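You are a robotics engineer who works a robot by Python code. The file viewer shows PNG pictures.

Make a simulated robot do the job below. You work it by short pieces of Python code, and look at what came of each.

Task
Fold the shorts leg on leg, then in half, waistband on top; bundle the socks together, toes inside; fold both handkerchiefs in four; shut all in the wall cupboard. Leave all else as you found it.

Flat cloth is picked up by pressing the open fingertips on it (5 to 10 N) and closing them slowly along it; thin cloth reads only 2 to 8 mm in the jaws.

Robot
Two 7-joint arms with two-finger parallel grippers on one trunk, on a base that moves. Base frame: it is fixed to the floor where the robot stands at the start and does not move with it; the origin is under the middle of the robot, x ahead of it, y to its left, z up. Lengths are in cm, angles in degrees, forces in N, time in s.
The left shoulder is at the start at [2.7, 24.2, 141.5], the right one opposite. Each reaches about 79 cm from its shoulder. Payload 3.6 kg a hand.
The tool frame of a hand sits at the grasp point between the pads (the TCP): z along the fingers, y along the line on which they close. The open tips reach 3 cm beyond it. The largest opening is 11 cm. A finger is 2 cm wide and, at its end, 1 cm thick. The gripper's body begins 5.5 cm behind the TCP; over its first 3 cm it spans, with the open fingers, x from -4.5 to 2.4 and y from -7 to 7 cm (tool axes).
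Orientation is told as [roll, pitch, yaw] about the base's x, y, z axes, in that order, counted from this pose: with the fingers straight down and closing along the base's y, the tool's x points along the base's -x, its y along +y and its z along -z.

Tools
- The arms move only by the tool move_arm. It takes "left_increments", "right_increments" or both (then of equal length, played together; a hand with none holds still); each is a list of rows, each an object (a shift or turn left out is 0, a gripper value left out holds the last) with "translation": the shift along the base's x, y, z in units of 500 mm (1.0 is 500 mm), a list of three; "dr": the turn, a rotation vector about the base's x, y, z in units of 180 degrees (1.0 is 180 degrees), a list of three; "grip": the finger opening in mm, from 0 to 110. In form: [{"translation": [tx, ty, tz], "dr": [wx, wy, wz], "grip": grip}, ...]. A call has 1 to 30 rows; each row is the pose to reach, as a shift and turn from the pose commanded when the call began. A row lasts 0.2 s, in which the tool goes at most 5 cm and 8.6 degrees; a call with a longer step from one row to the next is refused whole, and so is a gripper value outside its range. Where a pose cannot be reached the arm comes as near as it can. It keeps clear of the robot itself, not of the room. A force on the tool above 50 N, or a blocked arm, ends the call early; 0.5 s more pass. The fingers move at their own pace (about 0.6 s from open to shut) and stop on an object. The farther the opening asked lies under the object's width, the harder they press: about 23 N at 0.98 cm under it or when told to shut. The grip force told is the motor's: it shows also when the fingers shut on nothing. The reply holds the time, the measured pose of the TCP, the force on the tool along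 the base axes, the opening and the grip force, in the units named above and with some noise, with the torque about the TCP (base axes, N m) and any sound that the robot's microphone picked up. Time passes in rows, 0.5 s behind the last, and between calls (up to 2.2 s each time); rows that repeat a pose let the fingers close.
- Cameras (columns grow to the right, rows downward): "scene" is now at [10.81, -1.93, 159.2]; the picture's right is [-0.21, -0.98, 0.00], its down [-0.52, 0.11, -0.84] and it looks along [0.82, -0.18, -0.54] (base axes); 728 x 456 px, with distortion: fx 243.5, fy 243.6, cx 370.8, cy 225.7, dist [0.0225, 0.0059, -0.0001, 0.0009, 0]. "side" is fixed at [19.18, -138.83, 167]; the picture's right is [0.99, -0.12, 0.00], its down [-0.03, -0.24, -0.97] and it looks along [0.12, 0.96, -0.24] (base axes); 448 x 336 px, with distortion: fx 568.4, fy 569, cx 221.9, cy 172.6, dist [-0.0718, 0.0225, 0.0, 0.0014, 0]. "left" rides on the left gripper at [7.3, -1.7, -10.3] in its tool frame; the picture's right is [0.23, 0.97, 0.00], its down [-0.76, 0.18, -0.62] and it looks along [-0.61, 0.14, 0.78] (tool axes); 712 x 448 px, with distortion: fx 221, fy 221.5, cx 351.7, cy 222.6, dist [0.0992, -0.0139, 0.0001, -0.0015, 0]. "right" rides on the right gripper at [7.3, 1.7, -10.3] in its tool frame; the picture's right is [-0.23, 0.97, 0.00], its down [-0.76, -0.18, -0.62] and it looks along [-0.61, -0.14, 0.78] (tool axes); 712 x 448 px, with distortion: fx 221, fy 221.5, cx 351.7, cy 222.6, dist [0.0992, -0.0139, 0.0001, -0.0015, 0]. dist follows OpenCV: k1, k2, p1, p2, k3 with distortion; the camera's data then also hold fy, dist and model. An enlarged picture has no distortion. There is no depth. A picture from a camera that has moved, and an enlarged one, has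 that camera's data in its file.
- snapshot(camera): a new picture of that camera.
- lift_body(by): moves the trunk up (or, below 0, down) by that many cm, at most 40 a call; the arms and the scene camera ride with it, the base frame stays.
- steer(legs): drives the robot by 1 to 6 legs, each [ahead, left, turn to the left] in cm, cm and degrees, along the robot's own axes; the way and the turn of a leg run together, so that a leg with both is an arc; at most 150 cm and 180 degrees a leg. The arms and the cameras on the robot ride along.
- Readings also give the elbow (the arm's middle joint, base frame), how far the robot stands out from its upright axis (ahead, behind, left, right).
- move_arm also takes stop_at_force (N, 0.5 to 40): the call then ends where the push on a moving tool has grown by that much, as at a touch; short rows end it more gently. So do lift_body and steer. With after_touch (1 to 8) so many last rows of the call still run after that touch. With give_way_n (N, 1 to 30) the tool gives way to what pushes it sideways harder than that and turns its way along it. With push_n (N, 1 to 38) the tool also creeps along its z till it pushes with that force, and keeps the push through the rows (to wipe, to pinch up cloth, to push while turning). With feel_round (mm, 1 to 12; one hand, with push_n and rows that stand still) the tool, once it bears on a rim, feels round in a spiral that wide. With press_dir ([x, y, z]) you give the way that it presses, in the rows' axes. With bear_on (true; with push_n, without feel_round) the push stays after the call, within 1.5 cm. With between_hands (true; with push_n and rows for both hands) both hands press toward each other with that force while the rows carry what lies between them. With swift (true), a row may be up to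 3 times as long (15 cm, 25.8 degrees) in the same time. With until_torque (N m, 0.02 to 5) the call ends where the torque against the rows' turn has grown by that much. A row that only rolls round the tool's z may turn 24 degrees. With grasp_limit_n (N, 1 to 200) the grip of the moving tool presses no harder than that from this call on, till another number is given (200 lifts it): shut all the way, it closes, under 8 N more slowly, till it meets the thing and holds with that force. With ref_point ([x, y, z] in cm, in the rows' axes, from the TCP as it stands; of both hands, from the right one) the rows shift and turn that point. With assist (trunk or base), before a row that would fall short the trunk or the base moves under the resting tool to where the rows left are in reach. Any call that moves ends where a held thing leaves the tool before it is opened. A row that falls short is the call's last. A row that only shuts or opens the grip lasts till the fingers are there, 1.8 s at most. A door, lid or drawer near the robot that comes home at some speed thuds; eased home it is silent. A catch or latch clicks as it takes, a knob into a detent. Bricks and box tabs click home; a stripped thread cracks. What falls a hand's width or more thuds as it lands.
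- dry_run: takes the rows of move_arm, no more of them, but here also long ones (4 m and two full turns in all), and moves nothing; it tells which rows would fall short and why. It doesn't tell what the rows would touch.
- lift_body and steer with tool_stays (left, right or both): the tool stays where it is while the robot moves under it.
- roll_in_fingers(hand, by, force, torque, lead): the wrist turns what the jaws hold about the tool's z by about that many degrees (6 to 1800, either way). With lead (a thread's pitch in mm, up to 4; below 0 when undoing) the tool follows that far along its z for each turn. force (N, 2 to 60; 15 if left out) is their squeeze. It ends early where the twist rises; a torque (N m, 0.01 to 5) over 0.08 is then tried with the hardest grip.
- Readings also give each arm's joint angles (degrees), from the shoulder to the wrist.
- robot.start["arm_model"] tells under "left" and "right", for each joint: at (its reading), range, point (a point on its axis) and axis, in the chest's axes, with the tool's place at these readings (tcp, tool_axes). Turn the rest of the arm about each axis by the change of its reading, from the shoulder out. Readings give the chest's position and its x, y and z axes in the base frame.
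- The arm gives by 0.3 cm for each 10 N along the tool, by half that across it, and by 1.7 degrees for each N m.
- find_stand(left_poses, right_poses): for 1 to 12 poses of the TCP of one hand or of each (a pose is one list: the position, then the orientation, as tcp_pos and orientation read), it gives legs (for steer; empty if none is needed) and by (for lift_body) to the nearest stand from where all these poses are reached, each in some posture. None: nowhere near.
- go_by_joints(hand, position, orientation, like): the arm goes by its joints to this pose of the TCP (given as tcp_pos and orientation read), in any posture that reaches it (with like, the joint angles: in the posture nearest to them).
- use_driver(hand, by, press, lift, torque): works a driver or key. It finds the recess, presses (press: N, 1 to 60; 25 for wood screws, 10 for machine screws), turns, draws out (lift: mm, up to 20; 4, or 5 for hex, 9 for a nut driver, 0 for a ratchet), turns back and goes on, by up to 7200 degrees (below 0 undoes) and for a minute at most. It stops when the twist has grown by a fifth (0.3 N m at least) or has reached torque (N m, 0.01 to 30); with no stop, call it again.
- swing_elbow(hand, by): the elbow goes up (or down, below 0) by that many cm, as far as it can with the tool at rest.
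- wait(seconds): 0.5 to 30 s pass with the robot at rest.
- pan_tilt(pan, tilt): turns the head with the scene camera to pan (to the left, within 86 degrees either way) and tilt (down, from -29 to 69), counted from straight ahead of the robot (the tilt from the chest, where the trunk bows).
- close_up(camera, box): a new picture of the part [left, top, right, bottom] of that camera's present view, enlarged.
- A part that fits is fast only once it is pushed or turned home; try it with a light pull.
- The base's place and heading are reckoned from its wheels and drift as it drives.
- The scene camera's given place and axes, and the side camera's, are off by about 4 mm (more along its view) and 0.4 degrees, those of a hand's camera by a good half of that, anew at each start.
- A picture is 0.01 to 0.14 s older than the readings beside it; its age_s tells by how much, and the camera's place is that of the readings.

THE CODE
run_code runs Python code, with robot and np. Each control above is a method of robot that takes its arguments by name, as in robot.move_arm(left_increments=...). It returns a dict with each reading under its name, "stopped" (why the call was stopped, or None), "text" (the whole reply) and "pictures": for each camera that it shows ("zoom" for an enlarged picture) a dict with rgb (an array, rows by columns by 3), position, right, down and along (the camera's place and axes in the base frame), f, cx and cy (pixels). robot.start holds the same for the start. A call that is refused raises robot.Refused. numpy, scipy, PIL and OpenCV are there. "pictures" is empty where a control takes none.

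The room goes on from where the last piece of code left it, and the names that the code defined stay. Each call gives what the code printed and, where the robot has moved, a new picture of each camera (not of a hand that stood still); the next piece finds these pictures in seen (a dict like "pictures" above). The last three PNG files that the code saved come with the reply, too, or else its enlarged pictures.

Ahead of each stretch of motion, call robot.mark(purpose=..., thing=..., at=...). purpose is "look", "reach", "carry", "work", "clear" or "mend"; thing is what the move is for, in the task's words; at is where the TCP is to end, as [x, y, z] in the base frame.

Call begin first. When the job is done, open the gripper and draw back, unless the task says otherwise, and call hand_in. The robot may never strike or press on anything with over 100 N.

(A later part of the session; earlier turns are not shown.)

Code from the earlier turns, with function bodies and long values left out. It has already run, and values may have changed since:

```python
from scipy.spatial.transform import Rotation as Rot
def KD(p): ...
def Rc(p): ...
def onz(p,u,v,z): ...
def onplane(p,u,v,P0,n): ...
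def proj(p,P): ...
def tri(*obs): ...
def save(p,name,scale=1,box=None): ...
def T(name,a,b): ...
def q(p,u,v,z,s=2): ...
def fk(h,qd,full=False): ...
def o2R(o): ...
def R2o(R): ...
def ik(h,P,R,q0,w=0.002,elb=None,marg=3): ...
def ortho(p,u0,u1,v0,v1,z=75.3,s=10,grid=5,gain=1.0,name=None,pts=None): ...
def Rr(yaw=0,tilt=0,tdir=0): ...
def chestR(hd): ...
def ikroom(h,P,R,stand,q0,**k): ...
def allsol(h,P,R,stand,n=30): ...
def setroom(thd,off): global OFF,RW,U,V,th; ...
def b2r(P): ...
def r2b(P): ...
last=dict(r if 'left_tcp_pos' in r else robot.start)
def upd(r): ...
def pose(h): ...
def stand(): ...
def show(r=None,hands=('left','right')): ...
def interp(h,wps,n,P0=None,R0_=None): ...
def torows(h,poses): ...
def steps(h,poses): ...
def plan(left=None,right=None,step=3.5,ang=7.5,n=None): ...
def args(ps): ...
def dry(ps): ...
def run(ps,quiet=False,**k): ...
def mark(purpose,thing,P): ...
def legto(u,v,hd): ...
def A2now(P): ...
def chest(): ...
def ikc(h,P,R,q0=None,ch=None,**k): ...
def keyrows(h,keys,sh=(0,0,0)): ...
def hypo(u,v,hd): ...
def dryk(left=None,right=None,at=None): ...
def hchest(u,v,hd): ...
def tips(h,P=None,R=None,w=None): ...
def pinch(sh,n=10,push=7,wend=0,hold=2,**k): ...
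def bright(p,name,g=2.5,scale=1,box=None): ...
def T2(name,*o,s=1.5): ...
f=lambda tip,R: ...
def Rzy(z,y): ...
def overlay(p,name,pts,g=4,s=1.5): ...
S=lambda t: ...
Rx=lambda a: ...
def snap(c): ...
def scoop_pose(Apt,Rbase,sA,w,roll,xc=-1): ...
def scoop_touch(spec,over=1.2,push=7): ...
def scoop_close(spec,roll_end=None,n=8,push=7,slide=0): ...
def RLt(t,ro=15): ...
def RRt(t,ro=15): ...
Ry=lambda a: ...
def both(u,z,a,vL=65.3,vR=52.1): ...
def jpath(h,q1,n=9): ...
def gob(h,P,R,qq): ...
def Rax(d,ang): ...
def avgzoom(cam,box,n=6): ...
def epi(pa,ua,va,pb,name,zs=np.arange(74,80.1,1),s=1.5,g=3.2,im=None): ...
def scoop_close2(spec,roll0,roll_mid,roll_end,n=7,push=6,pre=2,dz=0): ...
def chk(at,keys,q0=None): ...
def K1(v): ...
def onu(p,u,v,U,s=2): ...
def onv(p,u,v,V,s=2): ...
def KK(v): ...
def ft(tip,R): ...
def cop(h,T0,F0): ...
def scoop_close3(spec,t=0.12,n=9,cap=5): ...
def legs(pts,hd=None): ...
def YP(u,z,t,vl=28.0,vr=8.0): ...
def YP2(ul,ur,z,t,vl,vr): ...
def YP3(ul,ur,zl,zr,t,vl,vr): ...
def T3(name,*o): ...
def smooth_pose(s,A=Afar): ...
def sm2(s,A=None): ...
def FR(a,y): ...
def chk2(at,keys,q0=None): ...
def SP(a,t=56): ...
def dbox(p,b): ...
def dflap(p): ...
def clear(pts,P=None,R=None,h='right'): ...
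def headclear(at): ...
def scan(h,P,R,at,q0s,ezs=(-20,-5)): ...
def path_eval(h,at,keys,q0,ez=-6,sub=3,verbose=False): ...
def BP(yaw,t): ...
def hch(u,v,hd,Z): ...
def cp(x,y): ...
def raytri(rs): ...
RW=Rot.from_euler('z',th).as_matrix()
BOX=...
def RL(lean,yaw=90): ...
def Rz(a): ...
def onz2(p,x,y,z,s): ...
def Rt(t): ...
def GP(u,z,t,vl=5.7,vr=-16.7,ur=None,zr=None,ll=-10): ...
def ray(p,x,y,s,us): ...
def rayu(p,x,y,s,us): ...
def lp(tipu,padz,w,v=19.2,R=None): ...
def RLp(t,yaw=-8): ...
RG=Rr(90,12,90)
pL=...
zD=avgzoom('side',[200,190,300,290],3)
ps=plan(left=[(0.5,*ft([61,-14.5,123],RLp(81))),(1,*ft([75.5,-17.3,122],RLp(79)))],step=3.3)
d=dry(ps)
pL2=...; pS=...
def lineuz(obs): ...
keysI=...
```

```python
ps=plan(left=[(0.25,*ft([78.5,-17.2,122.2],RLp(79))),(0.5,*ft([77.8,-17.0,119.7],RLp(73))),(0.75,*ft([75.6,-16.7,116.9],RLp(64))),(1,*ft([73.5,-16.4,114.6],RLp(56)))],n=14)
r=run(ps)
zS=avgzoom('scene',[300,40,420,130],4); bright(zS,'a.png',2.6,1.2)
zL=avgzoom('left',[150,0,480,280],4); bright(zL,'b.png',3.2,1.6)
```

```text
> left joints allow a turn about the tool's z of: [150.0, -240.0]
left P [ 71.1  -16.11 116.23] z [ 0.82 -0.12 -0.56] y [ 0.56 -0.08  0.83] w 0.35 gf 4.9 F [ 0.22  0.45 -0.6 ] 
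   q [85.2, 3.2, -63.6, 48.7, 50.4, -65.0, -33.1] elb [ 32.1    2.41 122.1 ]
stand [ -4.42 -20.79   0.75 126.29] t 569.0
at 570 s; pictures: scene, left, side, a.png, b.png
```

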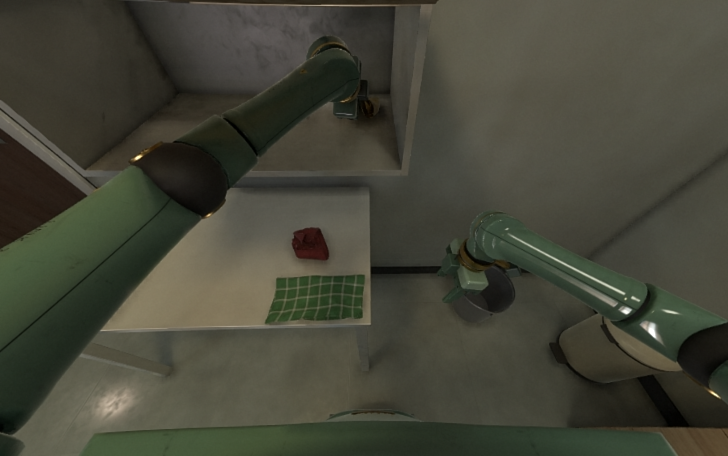

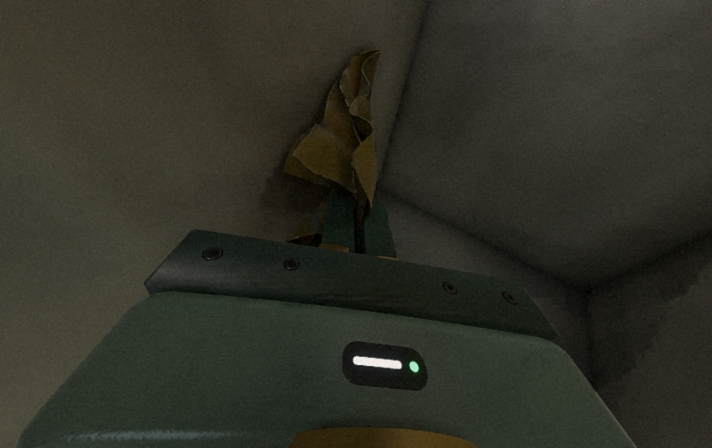

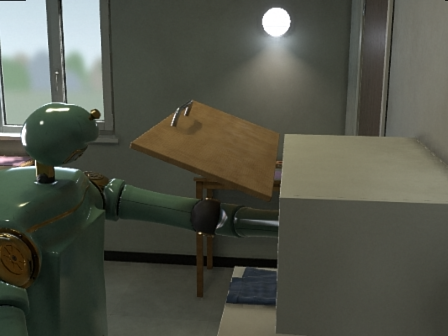

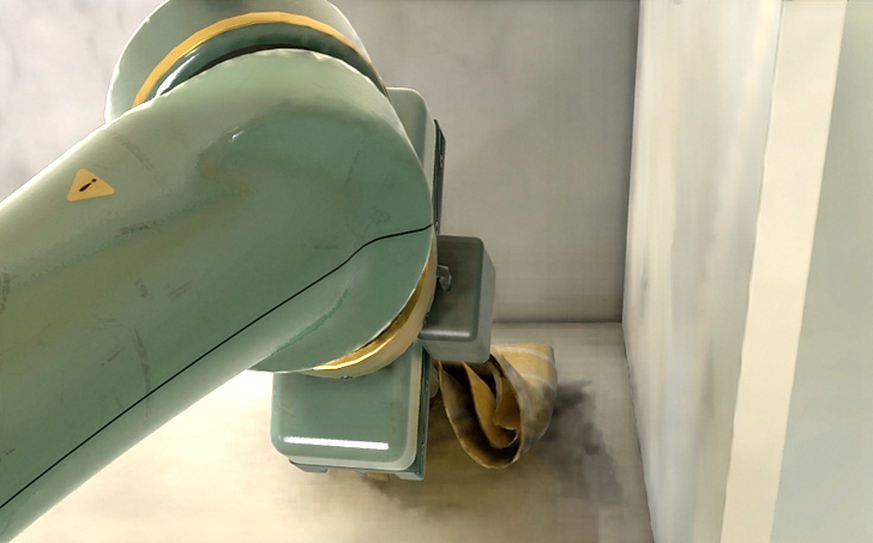

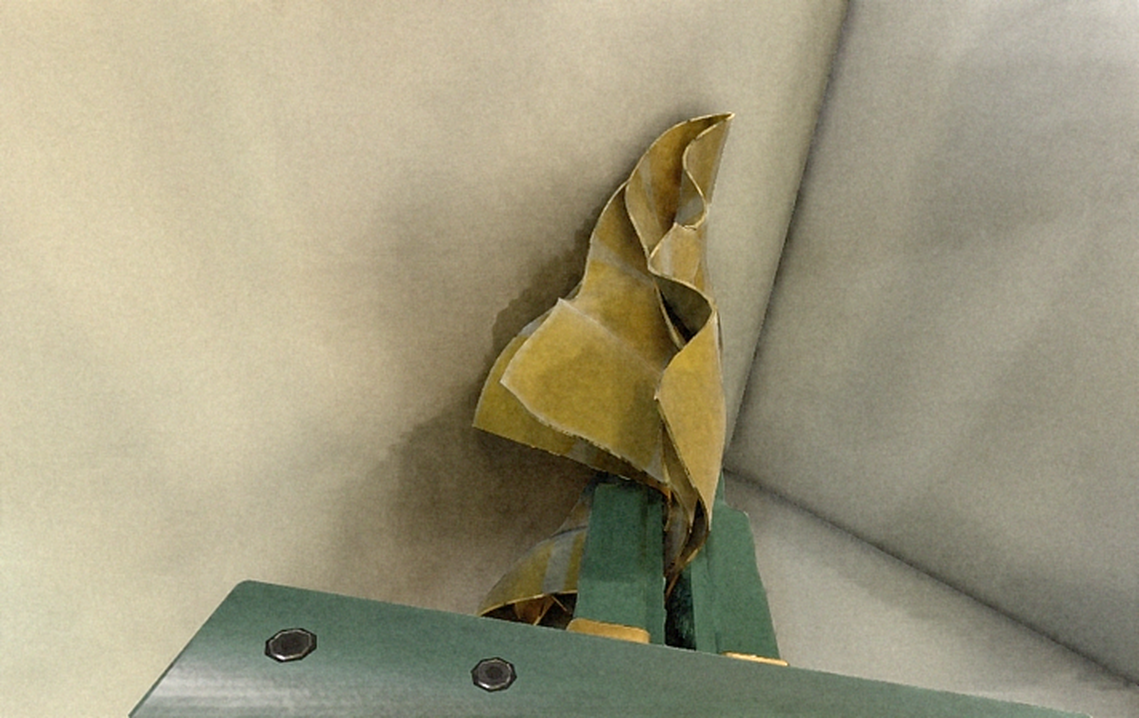

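```python
mark('clear','yellow handkerchief',ft([62,-14.5,115.5],RLp(56))[0])
ps=plan(left=[(1,*ft([73.0,-16.3,113.6],RLp(53)))],n=2)
P1,R1,_=ps['left'][-1]
rows=ps['left']+[(P1,R1,22)]
rows+=interp('left',[(0.75,*ft([66,-15.3,113.5],RLp(51)),22),(1,*ft([62,-14.5,115.5],RLp(56)),22)],11,P1,R1)
r=run({'left':rows})
zS=avgzoom('scene',[300,40,420,130],4); bright(zS,'a.png',2.6,1.2)
zL=avgzoom('left',[200,0,530,280],4); bright(zL,'b.png',3.2,1.6)
```

```text
> left joints allow a turn about the tool's z of: [180.0, -210.0]
left P [ 59.5  -14.06 117.15] z [ 0.82 -0.11 -0.56] y [ 0.55 -0.08  0.83] w 2.13 gf 0.0 F [ 0.48  0.7  -0.5 ] 
   q [77.1, 20.1, -62.3, 93.4, 55.2, -93.3, -8.7] elb [ 30.12  11.59 118.1 ]
stand [ -4.42 -20.79   0.75 126.22] t 573.0
at 573 s; pictures: scene, left, side, a.png, b.png
```

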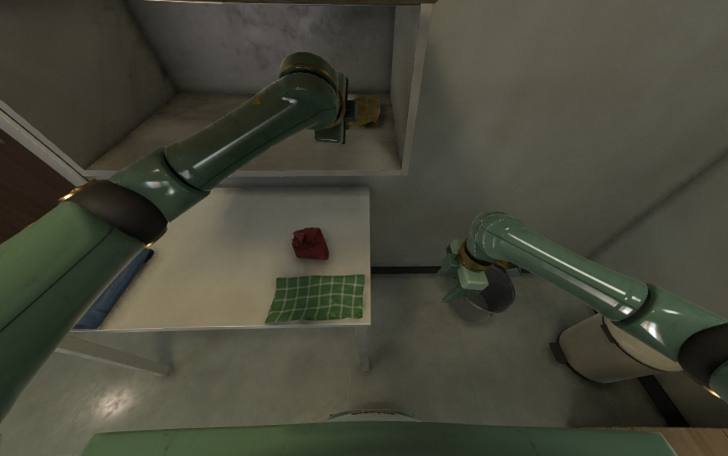

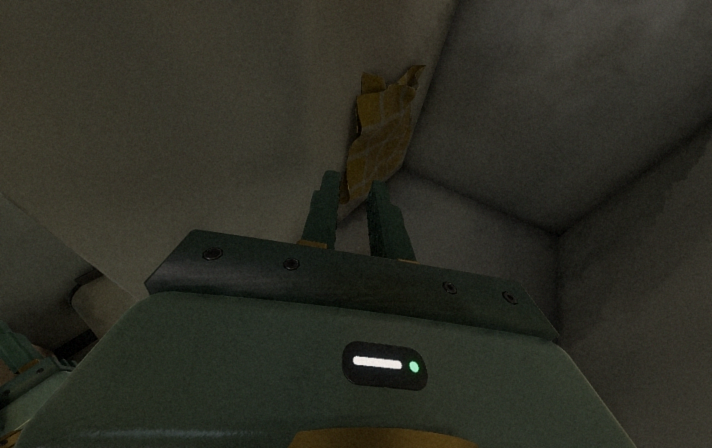

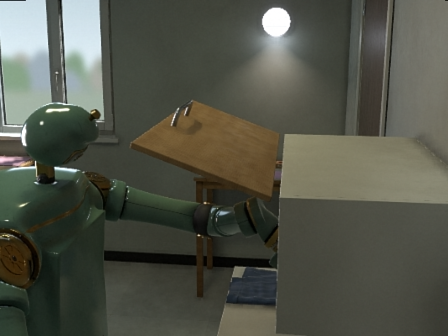

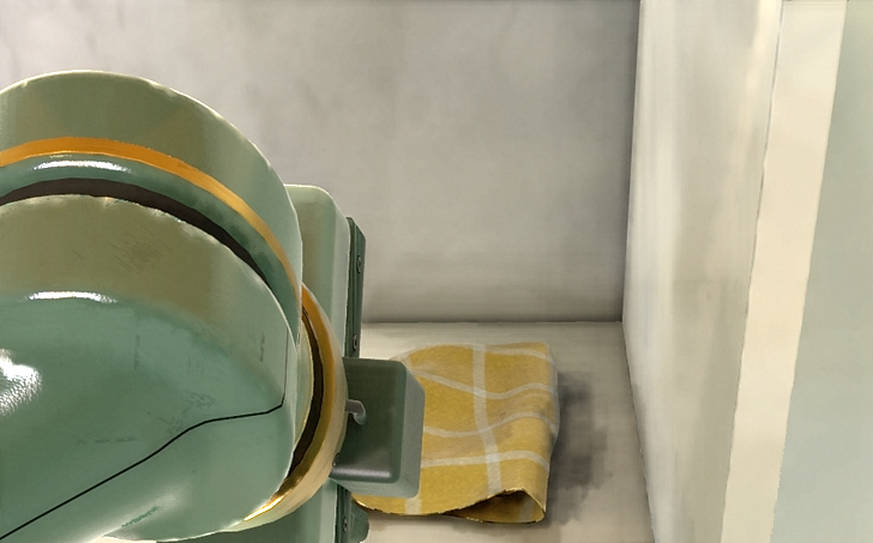

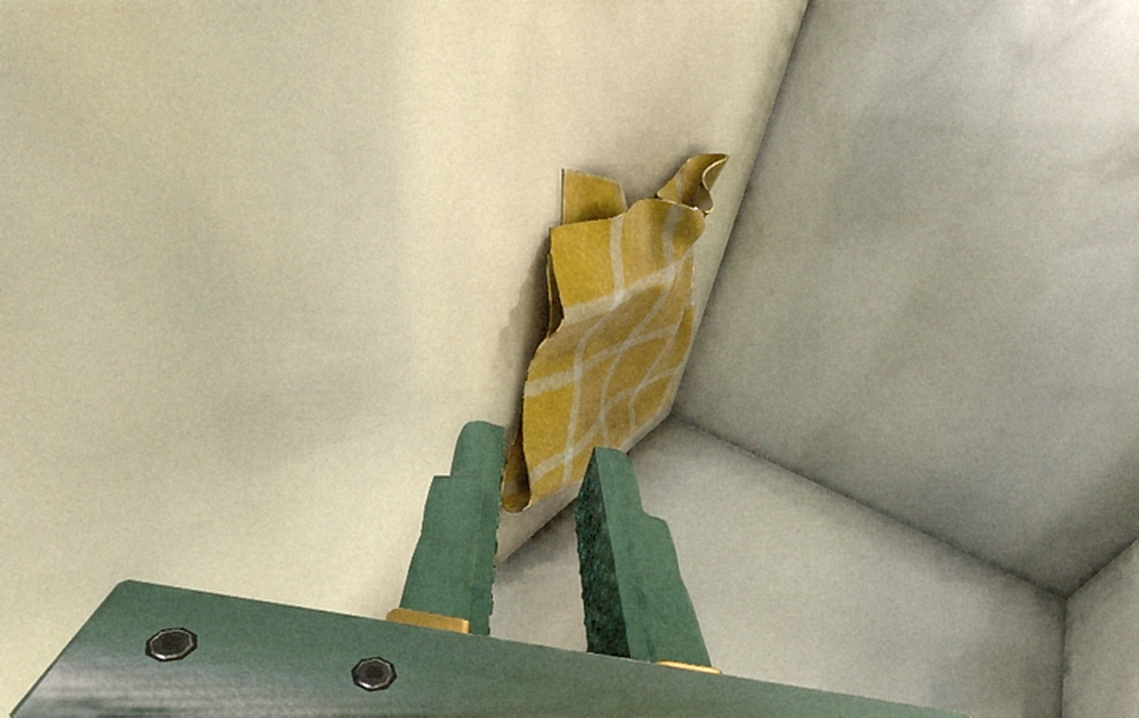

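```python
zG=avgzoom('scene',[250,215,390,335],4)
ortho(zG,26,68,-26,14,z=74.4,s=16,gain=1.7,name='a.png')
ortho(zL,62,88,-28,-4,z=112,s=22,gain=3.0,name='b.png')
qR=last['right_joint angles']
st=stand()
def RS(lean,yawu=0): # right hand, closing in vertical plane, pointing +v (turned toward +u by yawu)
    return Rz(-yawu)@Rx(lean)@Rr(90)
print(RS(90)); print(RG)
for name,R in (('slide',Rr(90,12,90)),):
    print(path_eval('right',st,[ft([38.5,-12,74],R),ft([38.5,-18.3,74],R)],qR,verbose=True))
```

```text
[[-0. -1.  0.]
 [-0.  0.  1.]
 [-1.  0. -0.]]
[[-0.   -1.    0.  ]
 [-0.98  0.    0.21]
 [-0.21  0.   -0.98]]
   [ 38. -13.  77.] [ 59.  -5. -96.  53.  85. -67.  -8.] e 0.0 elb [ 26. -40. 108.] wr [ 38. -17.  96.] d 56 (7.7, 'table25')
   [ 38. -19.  77.] [  64.    7. -104.   67.   87.  -61.   -5.] e 0.0 elb [ 28. -46. 109.] wr [ 38. -23.  96.] d 53 (7.8, 'table25')
(0.0, 18, (7.7, 'table25'), array([  64.14,    6.69, -103.88,   66.99,   87.31,  -61.41,   -5.44]))
at 573 s; pictures: a.png, b.png
```

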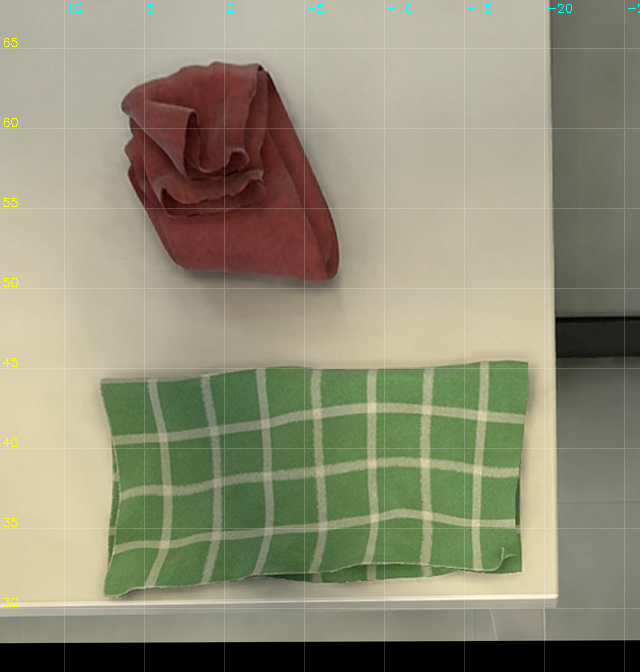

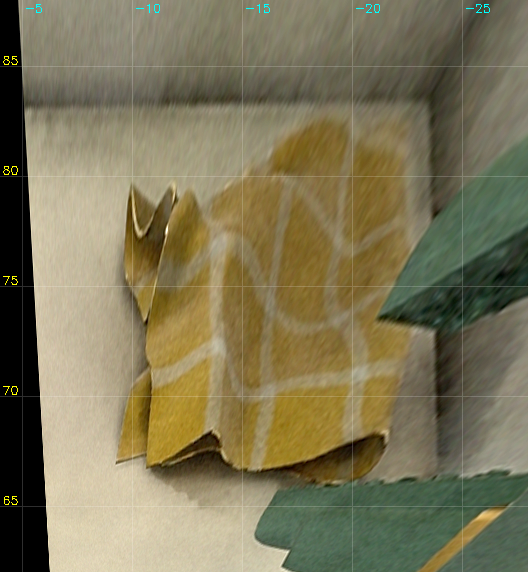

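```python
zR=avgzoom('right',[200,130,460,290],4); bright(zR,'a.png',2.6,1.3)
def RRp(t,yaw): return Rz(yaw)@BP(90,t)
print(RRp(70,80))
def up_(tip,w,R):
    # TCP so that the upper pad's tip is at 'tip'
    s=1 if R[2,1]>0 else -1
    return np.array(tip,float)-R@np.array([0,s*w/20,3.]),R
for yaw,t in ((80,70),(75,75),(90,70),(70,78)):
    R=RRp(t,yaw); print(yaw,t)
    keys=[ft([37,-32,81],RRp(45,85)),up_([38.8,-23,76],60,R),up_([38.8,-15,74.3],60,R),up_([38.8,-21,74.3],0,R)]
    print(path_eval('right',st,keys,qR,verbose=True,ez=None)); dryk(right=keys)
```

```text
[[ 0.98 -0.06  0.16]
 [-0.17 -0.34  0.93]
 [-0.   -0.94 -0.34]]
80 70
   [ 37. -34.  83.] [  19.   33.  -34.   93.   95.  -75. -134.] e 0.0 elb [ 10. -61. 100.] wr [ 36. -47.  97.] d 45 (19.8, 'floor18')
   [ 38. -27.  74.] [  15.   -7.   12.   59.   90.  -95. -169.] e 1.9 elb [  9. -42.  96.] wr [ 35. -44.  83.] d 55 (10.1, 'table22')
   [ 38. -19.  73.] [  16.   -5.   -9.   57.   90.  -74. -169.] e 3.8 elb [  9. -42.  96.] wr [ 35. -36.  83.] d 55 (2.6, 'table22')
   [ 38. -24.  75.] [  15.   -7.    6.   60.   90.  -89. -169.] e 1.4 elb [  9. -42.  96.] wr [ 35. -41.  83.] d 55 (7.8, 'table21')
(3.8, 3, (2.6, 'table22'), array([  14.85,   -7.42,    5.78,   60.15,   90.01,  -89.  , -169.  ]))
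None every row is in reach
75 75
   [ 37. -34.  83.] [  19.   33.  -34.   93.   95.  -75. -134.] e 0.0 elb [ 10. -61. 100.] wr [ 36. -47.  97.] d 45 (19.8, 'floor18')
   [ 38. -27.  74.] [  13.  -11.   20.   62.   90.  -98. -169.] e 3.2 elb [  8. -40.  96.] wr [ 33. -45.  82.] d 54 (9.5, 'table22')
   [ 38. -19.  72.] [  12.   -8.   -5.   61.   90.  -73. -169.] e 5.3 elb [  8. -41.  96.] wr [ 33. -36.  82.] d 55 (1.7, 'table22')
   [ 38. -24.  75.] [  12.  -11.   13.   63.   90.  -91. -169.] e 2.7 elb [  8. -40.  96.] wr [ 33. -42.  83.] d 54 (7.2, 'table21')
(5.3, 3, (1.7, 'table22'), array([  12.18,  -11.43,   13.1 ,   63.27,   90.01,  -91.36, -169.  ]))
None every row is in reach
90 70
   [ 37. -34.  83.] [  19.   33.  -34.   93.   95.  -75. -134.] e 0.0 elb [ 10. -61. 100.] wr [ 36. -47.  97.] d 45 (19.8, 'floor18')
   [ 39. -27.  74.] [  22.   -6.   14.   50.   90. -106. -169.] e 2.4 elb [ 13. -42.  97.] wr [ 38. -45.  83.] d 57 (11.0, 'table22')
   [ 39. -19.  73.] [  22.   -7.   -4.   50.   90.  -87. -169.] e 4.4 elb [ 13. -41.  97.] wr [ 38. -37.  83.] d 57 (3.2, 'table22')
   [ 39. -24.  75.] [  22.   -8.    9.   51.   90. -101. -169.] e 1.8 elb [ 13. -42.  97.] wr [ 38. -42.  84.] d 57 (8.7, 'table21')
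(4.4, 3, (3.2, 'table22'), array([  21.99,   -7.65,    8.98,   51.45,   90.01, -100.68, -169.  ]))
None right hand would fall short: row 3 (row 3: the arm is stretched; short by 1.5 cm and 0.0 degrees; another posture of the arm reaches the last pose; with assist the robot looks for a place from which the rows are in reach)
70 78
   [ 37. -34.  83.] [  19.   33.  -34.   93.   95.  -75. -134.] e 0.0 elb [ 10. -61. 100.] wr [ 36. -47.  97.] d 45 (19.8, 'floor18')
   [ 38. -26.  74.] [  11.  -14.   24.   65.   90.  -98. -169.] e 4.1 elb [  7. -39.  96.] wr [ 31. -44.  82.] d 54 (8.8, 'table22')
   [ 38. -18.  72.] [   9.   -9.   -4.   64.   90.  -69. -169.] e 6.4 elb [  6. -40.  96.] wr [ 31. -36.  82.] d 54 (1.1, 'table22')
   [ 38. -24.  75.] [  10.  -14.   17.   67.   90.  -91. -169.] e 3.7 elb [  6. -39.  96.] wr [ 32. -42.  82.] d 53 (6.6, 'table21')
(6.4, 3, (1.1, 'table22'), array([   9.65,  -14.14,   16.69,   66.59,   90.01,  -90.66, -169.  ]))
None every row is in reach
at 573 s; pictures: scene, side, a.png
```

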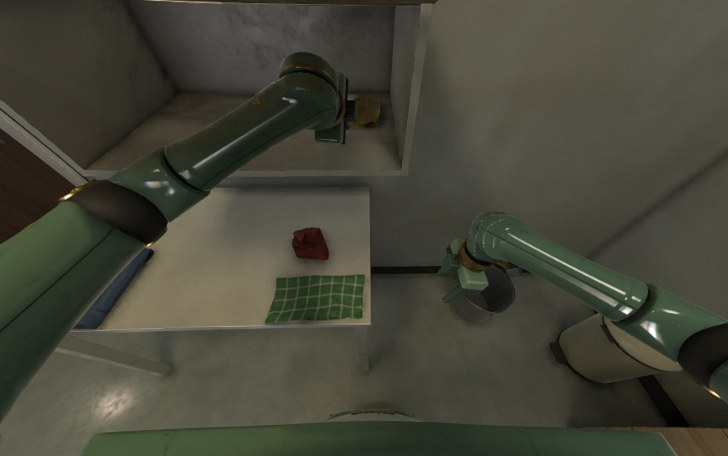

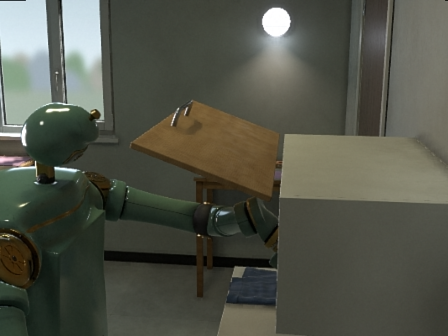

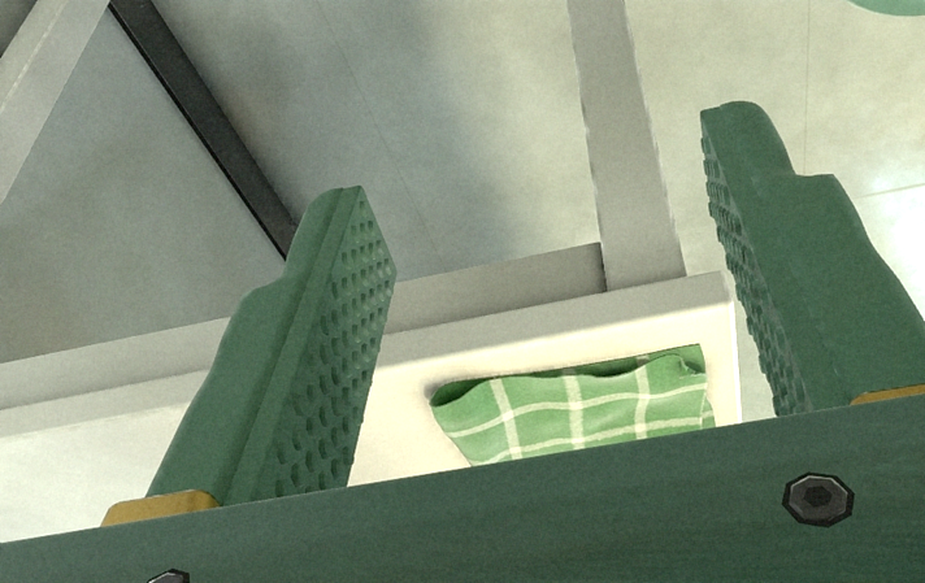

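```python
def rayv(p,x,y,s,vs):
    o,d=ray(p,(x+.5)/s-.5,(y+.5)/s-.5); c=b2r(o); d=b2r(o+d)-c
    print((x,y),*[np.round(c+d*(v-c[1])/d[1],1) for v in vs])
for xy in [(500,262),(500,316),(500,345),(600,243),(606,290),(685,275),(728,300)]: rayv(zR,*xy,1.3,[-20.6,-19.6,-18.6])
for xy in [(432,402),(440,385),(570,362),(700,345),(500,378),(620,375),(690,358)]: print(xy,q(zR,*xy,74.3,1.3),q(zR,*xy,75.2,1.3))
for yaw,t in ((80,58),(90,58),(70,58)):
    R=RLp(t,yaw); R2=RLp(72,yaw); print(yaw,t)
    keys=[ft([37,-30,82],RLp(35,135)),up_([38.8,-18,77],85,R),up_([38.8,-15,74.3],85,R),up_([38.8,-21,74.3],0,R2)]
    print(path_eval('right',st,keys,qR,verbose=True,ez=None)); dryk(right=keys)
```

```text
(500, 262) [ 41.1 -20.6  67.4] [ 41.3 -19.6  66.4] [ 41.6 -18.6  65.3]
(500, 316) [ 41.2 -20.6  71. ] [ 41.4 -19.6  70.1] [ 41.6 -18.6  69.2]
(500, 345) [ 41.2 -20.6  72.7] [ 41.4 -19.6  71.9] [ 41.7 -18.6  71. ]
(600, 243) [ 36.  -20.6  67.4] [ 36.1 -19.6  66.4] [ 36.1 -18.6  65.4]
(606, 290) [ 36.1 -20.6  70.6] [ 36.1 -19.6  69.7] [ 36.2 -18.6  68.7]
(685, 275) [ 32.4 -20.6  70.6] [ 32.3 -19.6  69.6] [ 32.2 -18.6  68.7]
(728, 300) [ 30.8 -20.6  72.5] [ 30.7 -19.6  71.7] [ 30.5 -18.6  70.8]
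(432, 402) [ 44.82 -19.33  74.3 ] [ 44.4  -20.53  75.2 ]
(440, 385) [ 44.06 -20.49  74.3 ] [ 43.67 -21.65  75.2 ]
(570, 362) [ 38.08 -20.49  74.3 ] [ 37.93 -21.65  75.2 ]
(700, 345) [ 32.38 -20.08  74.3 ] [ 32.47 -21.25  75.2 ]
(500, 378) [ 41.33 -20.23  74.3 ] [ 41.05 -21.4   75.2 ]
(620, 375) [ 36.07 -18.91  74.3 ] [ 36.   -20.13  75.2 ]
(690, 358) [ 32.88 -19.27  74.3 ] [ 32.94 -20.48  75.2 ]
80 58
   [ 38. -31.  84.] [  48.   23.  -60.   71.  116. -106.   25.] e 0.0 elb [ 23. -55. 106.] wr [ 46. -39. 100.] d 52 (7.4, 'floor18')
   [ 38. -23.  75.] [ 22.  15. -42.  65. 102. -52.  17.] e 0.0 elb [ 12. -51.  97.] wr [ 35. -39.  85.] d 54 (8.1, 'table21')
   [ 38. -20.  72.] [ 24.   7. -41.  53. 103. -51.   9.] e 0.0 elb [ 13. -47.  97.] wr [ 35. -36.  82.] d 56 (4.1, 'table21')
   [ 38. -24.  75.] [ 21.   9. -30.  52. 122. -65.  -4.] e 0.0 elb [ 12. -49.  97.] wr [ 35. -42.  81.] d 57 (9.3, 'table22')
(0.0, 30, (4.1, 'table21'), array([ 20.99,   9.47, -30.19,  51.78, 122.05, -65.49,  -3.82]))
None every row is in reach
90 58
   [ 38. -31.  84.] [  48.   23.  -60.   71.  116. -106.   25.] e 0.0 elb [ 23. -55. 106.] wr [ 46. -39. 100.] d 52 (7.4, 'floor18')
   [ 39. -23.  75.] [ 29.  12. -43.  54. 110. -64.  10.] e 0.0 elb [ 16. -50.  99.] wr [ 39. -39.  85.] d 56 (7.7, 'table21')
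   [ 39. -20.  72.] [ 32.   4. -42.  39. 111. -63.   1.] e 0.0 elb [ 17. -45.  99.] wr [ 39. -36.  82.] d 58 (3.7, 'table21')
   [ 39. -24.  75.] [ 30.   7. -33.  37. 127. -79.  -6.] e 0.0 elb [ 17. -47.  99.] wr [ 39. -42.  81.] d 59 (8.7, 'table22')
(0.0, 27, (3.7, 'table21'), array([ 30.29,   6.75, -32.6 ,  36.85, 127.42, -79.06,  -6.09]))
None every row is in reach
70 58
   [ 38. -31.  84.] [  48.   23.  -60.   71.  116. -106.   25.] e 0.0 elb [ 23. -55. 106.] wr [ 46. -39. 100.] d 52 (7.4, 'floor18')
   [ 37. -23.  75.] [ 16.  16. -41.  73.  90. -41.  26.] e 0.0 elb [  9. -52.  96.] wr [ 32. -38.  85.] d 52 (8.2, 'table26')
   [ 37. -20.  72.] [ 18.   9. -41.  62.  92. -39.  17.] e 0.0 elb [ 10. -48.  96.] wr [ 32. -35.  82.] d 54 (4.4, 'table21')
   [ 38. -24.  75.] [ 13.   9. -27.  62. 116. -53.  -3.] e 0.0 elb [  8. -49.  96.] wr [ 32. -41.  81.] d 55 (8.5, 'table26')
(0.0, 32, (4.4, 'table21'), array([ 13.32,   9.38, -27.13,  61.5 , 115.93, -53.26,  -3.31]))
None every row is in reach
at 573 s; pictures: scene, side
```

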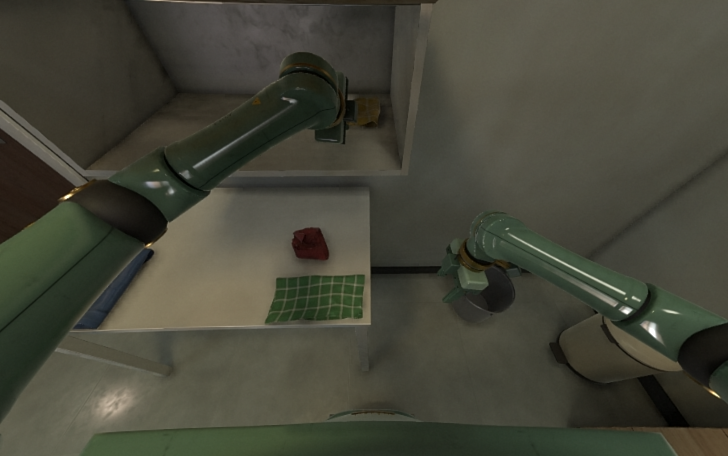

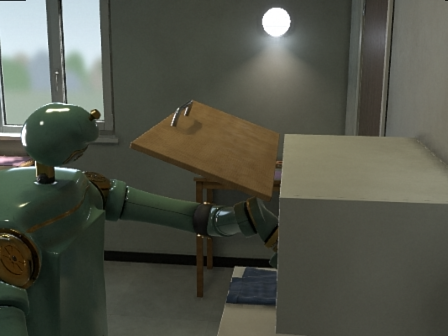

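```python
RA=RLp(52,85)
kR=[ft([36,-32,84],Rz(0)@Rx(25)@Rr(60)),up_([38.7,-21,79.5],90,RA),up_([38.8,-16.5,77],90,RA)]
print(kR[0][1]); 
from scipy.spatial.transform import Slerp
PR_,RR_=pose('right')
Rm=Slerp([0,1],Rot.from_matrix(np.array([RR_,RA])))([0.55]).as_matrix()[0]
kR[0]=ft([37.5,-30,82],Rm)
kL=[ft([51,-11,118],RLp(62)),ft([44,-2,116],RLp(60)),ft([39,6,106],RLp(50))]
ps=plan(right=[(0.5,*kR[0],80),(0.82,*kR[1],90),(1,*kR[2],90)],left=[(0.35,*kL[0],30),(0.68,*kL[1],40),(1,*kL[2],50)],step=3.4,ang=8)
d=dry(ps)
print(path_eval('left',st,kL,last['left_joint angles'],ez=None,verbose=True))
print(path_eval('right',st,kR,qR,ez=None,verbose=True))
```

```text
[[-0.5  -0.87  0.  ]
 [-0.78  0.45  0.42]
 [-0.37  0.21 -0.91]]
DRY 21 left hand would fall short: row 15, 16, 17, 18, 19, 20, 21 (row 15: joint 4 at its end (1 is at the shoulder); short by 1.9 cm and 2.0 degrees; the last pose is in reach with the trunk moved by 5.0 cm; with assist the robot looks for a place from which the rows are in reach)
   [ 48. -11. 119.] [  72.   32.  -60.  124.   59. -111.    8.] e 0.0 elb [ 26.  18. 117.] wr [ 32.  -8. 128.] d 33 (5.6, 'flap18')
   [ 41.  -2. 118.] [  71.   55.  -60.  141.   64. -102.    9.] e 0.8 elb [ 19.  27. 119.] wr [ 26.   1. 127.] d 26 (8.6, 'flap18')
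   [ 37.   6. 108.] [  91.   79. -101.  141.   50.  -67.    0.] e 2.2 elb [  9.  33. 125.] wr [ 25.   9. 120.] d 26 (13.4, 'floor25')
(2.3, 3, (5.6, 'flap18'), array([  91.1 ,   78.52, -101.07,  141.  ,   49.77,  -66.94,    0.26]))
   [ 38. -32.  84.] [ 35.  32. -50.  89. 100. -85.  19.] e 0.0 elb [ 17. -60. 103.] wr [ 40. -43. 100.] d 47 (12.5, 'floor18')
   [ 38. -26.  78.] [ 24.  21. -43.  74.  98. -61.  30.] e 0.0 elb [ 13. -55.  99.] wr [ 37. -41.  89.] d 51 (12.2, 'table21')
   [ 38. -22.  75.] [ 26.  13. -44.  65.  94. -58.  26.] e 0.0 elb [ 14. -50.  98.] wr [ 37. -37.  87.] d 54 (7.2, 'table22')
(0.0, 36, (7.2, 'table22'), array([ 25.89,  13.08, -44.21,  64.73,  94.25, -57.81,  25.77]))
at 573 s; pictures: scene, side
```

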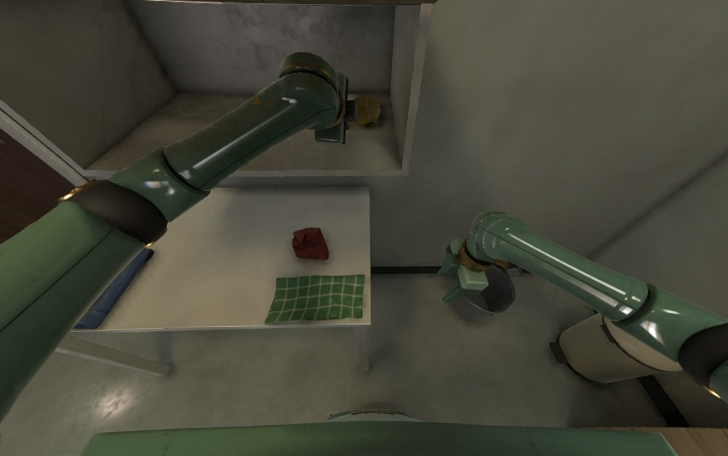

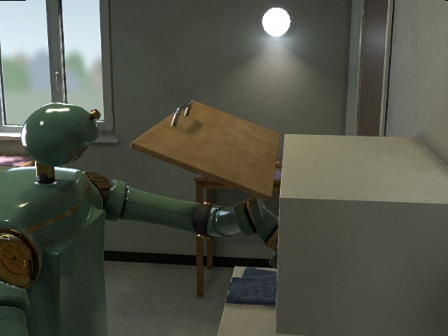

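```python
kL=[ft([52,-12.5,116.5],RLp(56)),ft([46,-7,112],RLp(50)),ft([45,4,97],RLp(46))]
ps=plan(right=[(0.5,*kR[0],80),(0.82,*kR[1],90),(1,*kR[2],90)],left=[(0.3,*kL[0],30),(0.55,*kL[1],40),(1,*kL[2],50)],step=3.4,ang=8)
d=dry(ps)
print(path_eval('left',st,kL,last['left_joint angles'],ez=None))
if 'every row' in d['text']:
    mark('reach','green handkerchief',up_([38.8,-15,74.3],90,RA)[0])
    r=run(ps)
    pR=snap('right'); bright(pR,'c.png',2.2,1.5)
    zY=avgzoom('scene',[320,80,410,140],5); bright(zY,'a.png',2.4,1.3)
    zG=avgzoom('scene',[250,250,420,345],4); bright(zG,'b.png',1.8,1.4)
```

```text
DRY 21 every row is in reach
(0.0, 11, (4.4, 'flap18'), array([ 49.04,  62.77, -66.08, 126.83,  43.61, -72.25,  -6.94]))
  > left joints allow a turn about the tool's z of: [180.0, -240.0]
  > right joints allow a turn about the tool's z of: [150.0, -190.0]
left P [42.81  4.3  99.11] z [ 0.71 -0.1  -0.69] y [ 0.69 -0.09  0.72] w 4.93 gf 0.1 F [ 0.28  0.66 -0.7 ] 
   q [43.6, 62.6, -60.4, 128.2, 43.7, -73.9, -7.8] elb [ 12.39  29.79 114.  ]
right P [ 38.34 -21.58  75.31] z [ 0.07  0.78 -0.62] y [0.05 0.61 0.79] w 8.93 gf 0.0 F [-0.43  0.12  0.1 ] 
   q [25.6, 13.3, -44.6, 65.5, 94.1, -58.0, 26.2] elb [ 14.01 -50.35  97.89]
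stand [ -4.42 -20.79   0.75 126.23] t 577.7
at 578 s; pictures: scene, right, left, side, c.png, a.png, b.png
```

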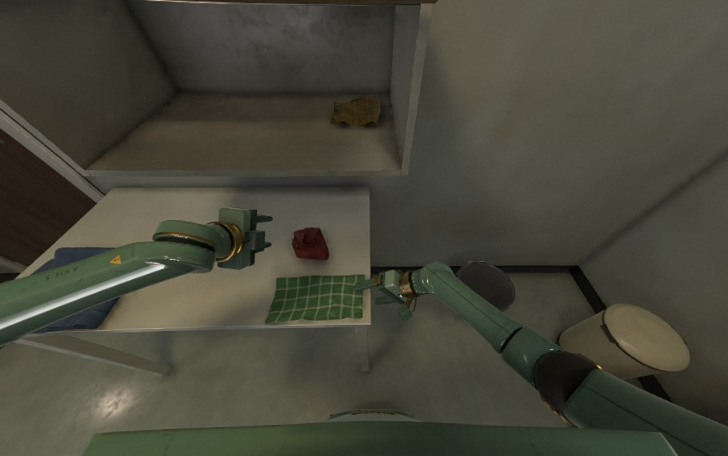

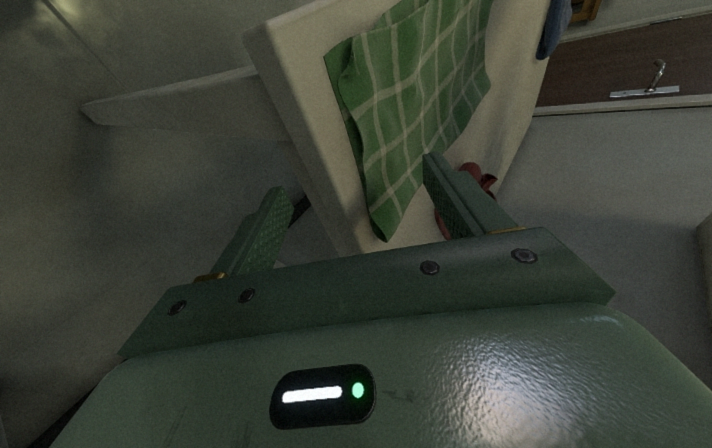

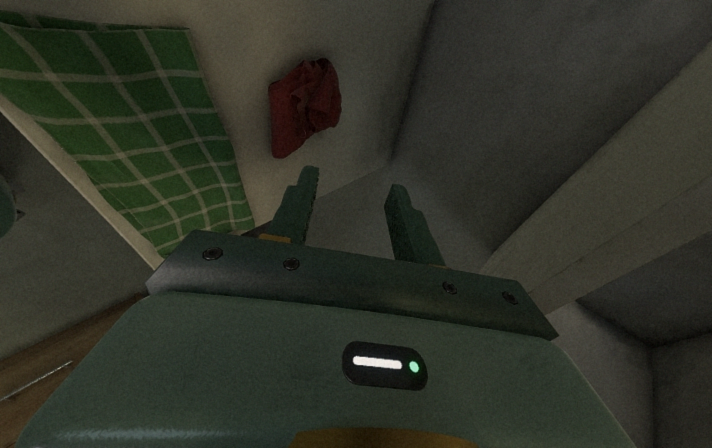

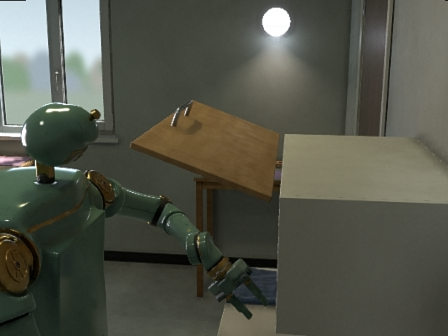

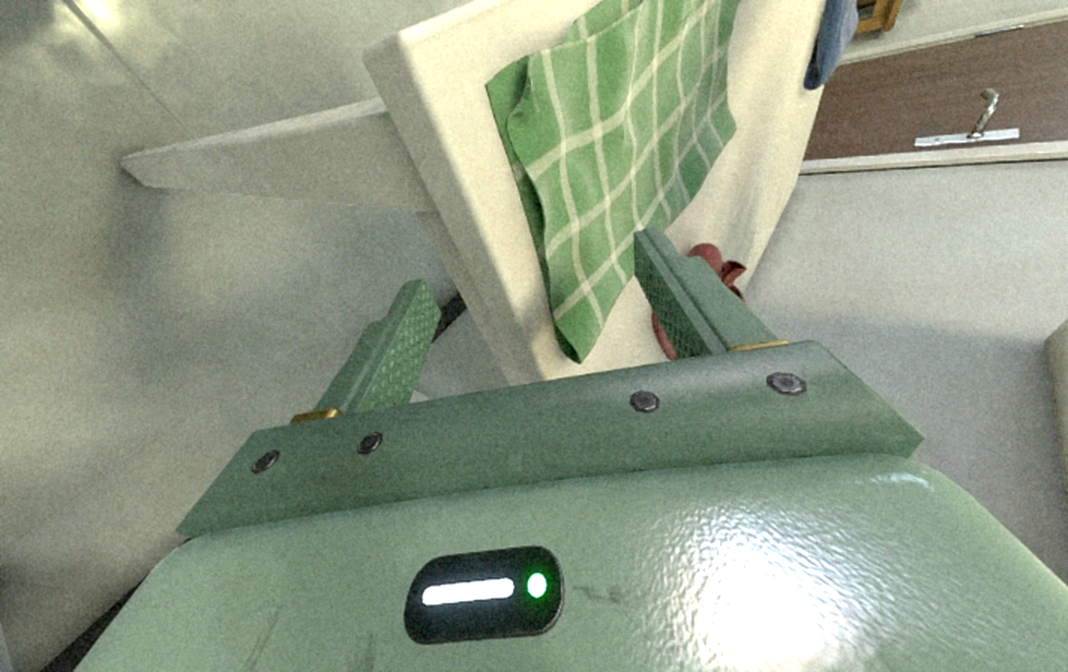

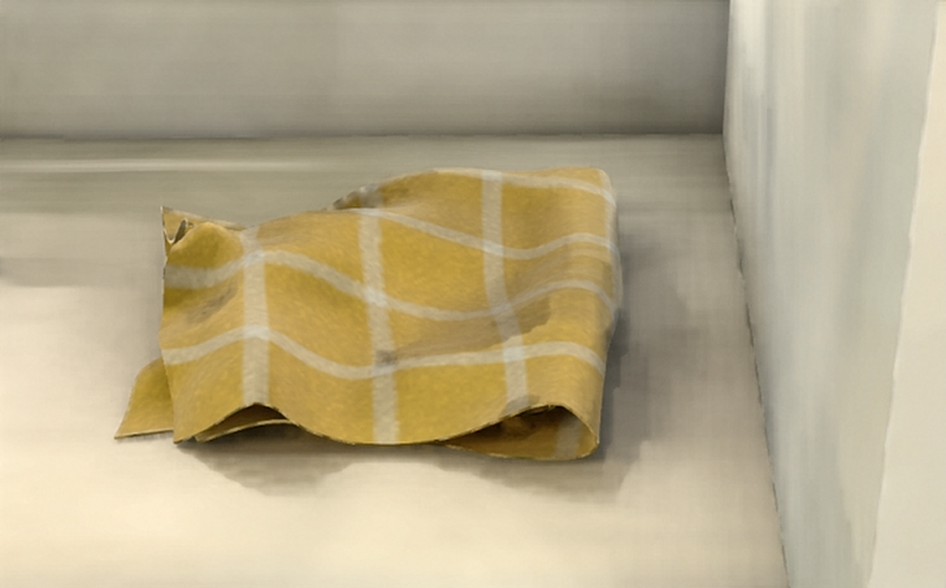

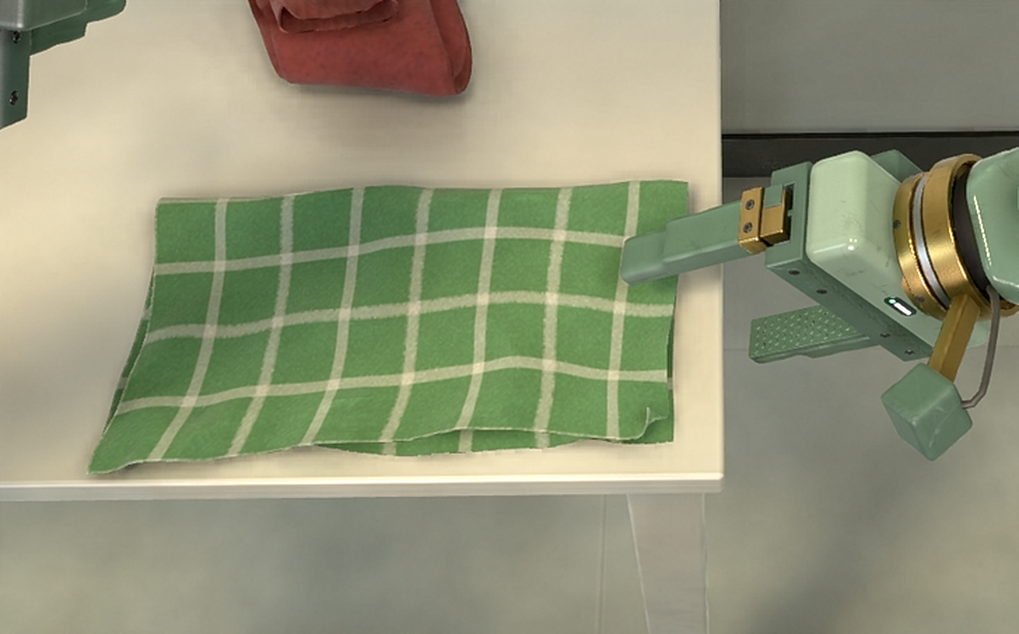

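```python
for z_ in (73.8,74.2):
    print(z_)
    for xy in [(400,37),(470,175),(545,345)]: print('edge',xy,q(pR,*xy,z_,1.5))
    for xy in [(486,87),(527,220),(580,362)]: print('cloth',xy,q(pR,*xy,z_+.1,1.5))
rayv(pR,400,37,1.5,[-22,-21.5,-21,-20.5]); rayv(pR,364,55,1.5,[-22,-21.5,-21,-20.5])
T3('corner',(pR,400,37,1.5),(zR,728,300,1.3))
T3('cloth corner',(pR,486,87,1.5),(zR,700,345,1.3))
P,R=pose('right'); pts=[P+R@np.array([x,4.47,3.]) for x in (-1,1)]
print(np.array(pts),proj(zG,r2b(np.array(pts)))*1.4)
print(q(zG,622,282,77,1.4),q(zG,675,310,74.5,1.4),q(zG,721,310,74.1,1.4))
```

```text
73.8
edge (400, 37) [ 30.13 -20.84  73.8 ]
edge (470, 175) [ 33.46 -20.35  73.8 ]
edge (545, 345) [ 42.06 -19.77  73.8 ]
cloth (486, 87) [ 31.69 -18.6   73.9 ]
cloth (527, 220) [ 35.96 -18.52  73.9 ]
cloth (580, 362) [ 45.59 -17.67  73.9 ]
74.2
edge (400, 37) [ 30.15 -21.15  74.2 ]
edge (470, 175) [ 33.33 -20.68  74.2 ]
edge (545, 345) [ 41.56 -20.12  74.2 ]
cloth (486, 87) [ 31.64 -19.    74.3 ]
cloth (527, 220) [ 35.72 -18.93  74.3 ]
cloth (580, 362) [ 44.93 -18.11  74.3 ]
(400, 37) [ 30.2 -22.   75.3] [ 30.2 -21.5  74.7] [ 30.1 -21.   74. ] [ 30.1 -20.5  73.4]
(364, 55) [ 30.2 -22.   73.8] [ 30.2 -21.5  73. ] [ 30.2 -21.   72.2] [ 30.2 -20.5  71.5]
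corner [ 30.23 -18.03  70.24] [0.24, 0.24]
cloth corner [ 32.08 -15.49  70.82] [0.03, 0.03]
[[ 39.78 -16.56  76.97]
 [ 37.79 -16.39  76.98]] [[632.67 260.63]
 [627.03 300.62]]
[ 38.7  -16.11  77.  ] [ 38.45 -18.52  74.5 ] [ 38.64 -20.72  74.1 ]
at 578 s; pictures: none, as the robot has not moved
```

```python
F0=np.array(last['right_ft_force'])@RW; T0=np.array(last['right_torque'])@RW
run(plan(right=[(1,*up_([38.5,-14.5,75.3],90,RA))],n=2),quiet=True)
r=run(plan(right=[(1,*up_([38.5,-14.5,73.6],90,RA))],n=3),stop_at_force=2.5)
P,R=pose('right'); ut=P+R@np.array([0,4.47,3]); print('upper tip',ut)
if r['stopped'] and ut[2]<74.8:
    mark('work','green handkerchief',P+[0.2,-5.6,0])
    r=run(plan(right=[(1,P+[0.2,-5.6,0],R)],n=8),push_n=3,press_dir=[0,0,-1])
    P,R=pose('right'); ut=P+R@np.array([0,4.47,3]); print('upper tip',ut)
pR=snap('right'); bright(pR,'c.png',2.2,1.5)
zG=avgzoom('scene',[280,255,420,340],4); bright(zG,'b.png',1.8,1.3)
```

```text
> right joints allow a turn about the tool's z of: [160.0, -180.0]
right P [ 38.05 -19.68  71.95] z [ 0.08  0.78 -0.62] y [0.05 0.61 0.79] w 8.93 gf 0.0 F [-0.51  0.    0.1 ] 
   q [26.1, 7.1, -43.2, 53.8, 94.9, -54.8, 16.0] elb [ 14.48 -47.    97.7 ]
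stand [ -4.42 -20.79   0.75 126.23] t 579.5
upper tip [ 38.51 -14.58  73.63]
at 580 s; pictures: scene, right, side, c.png, b.png
```

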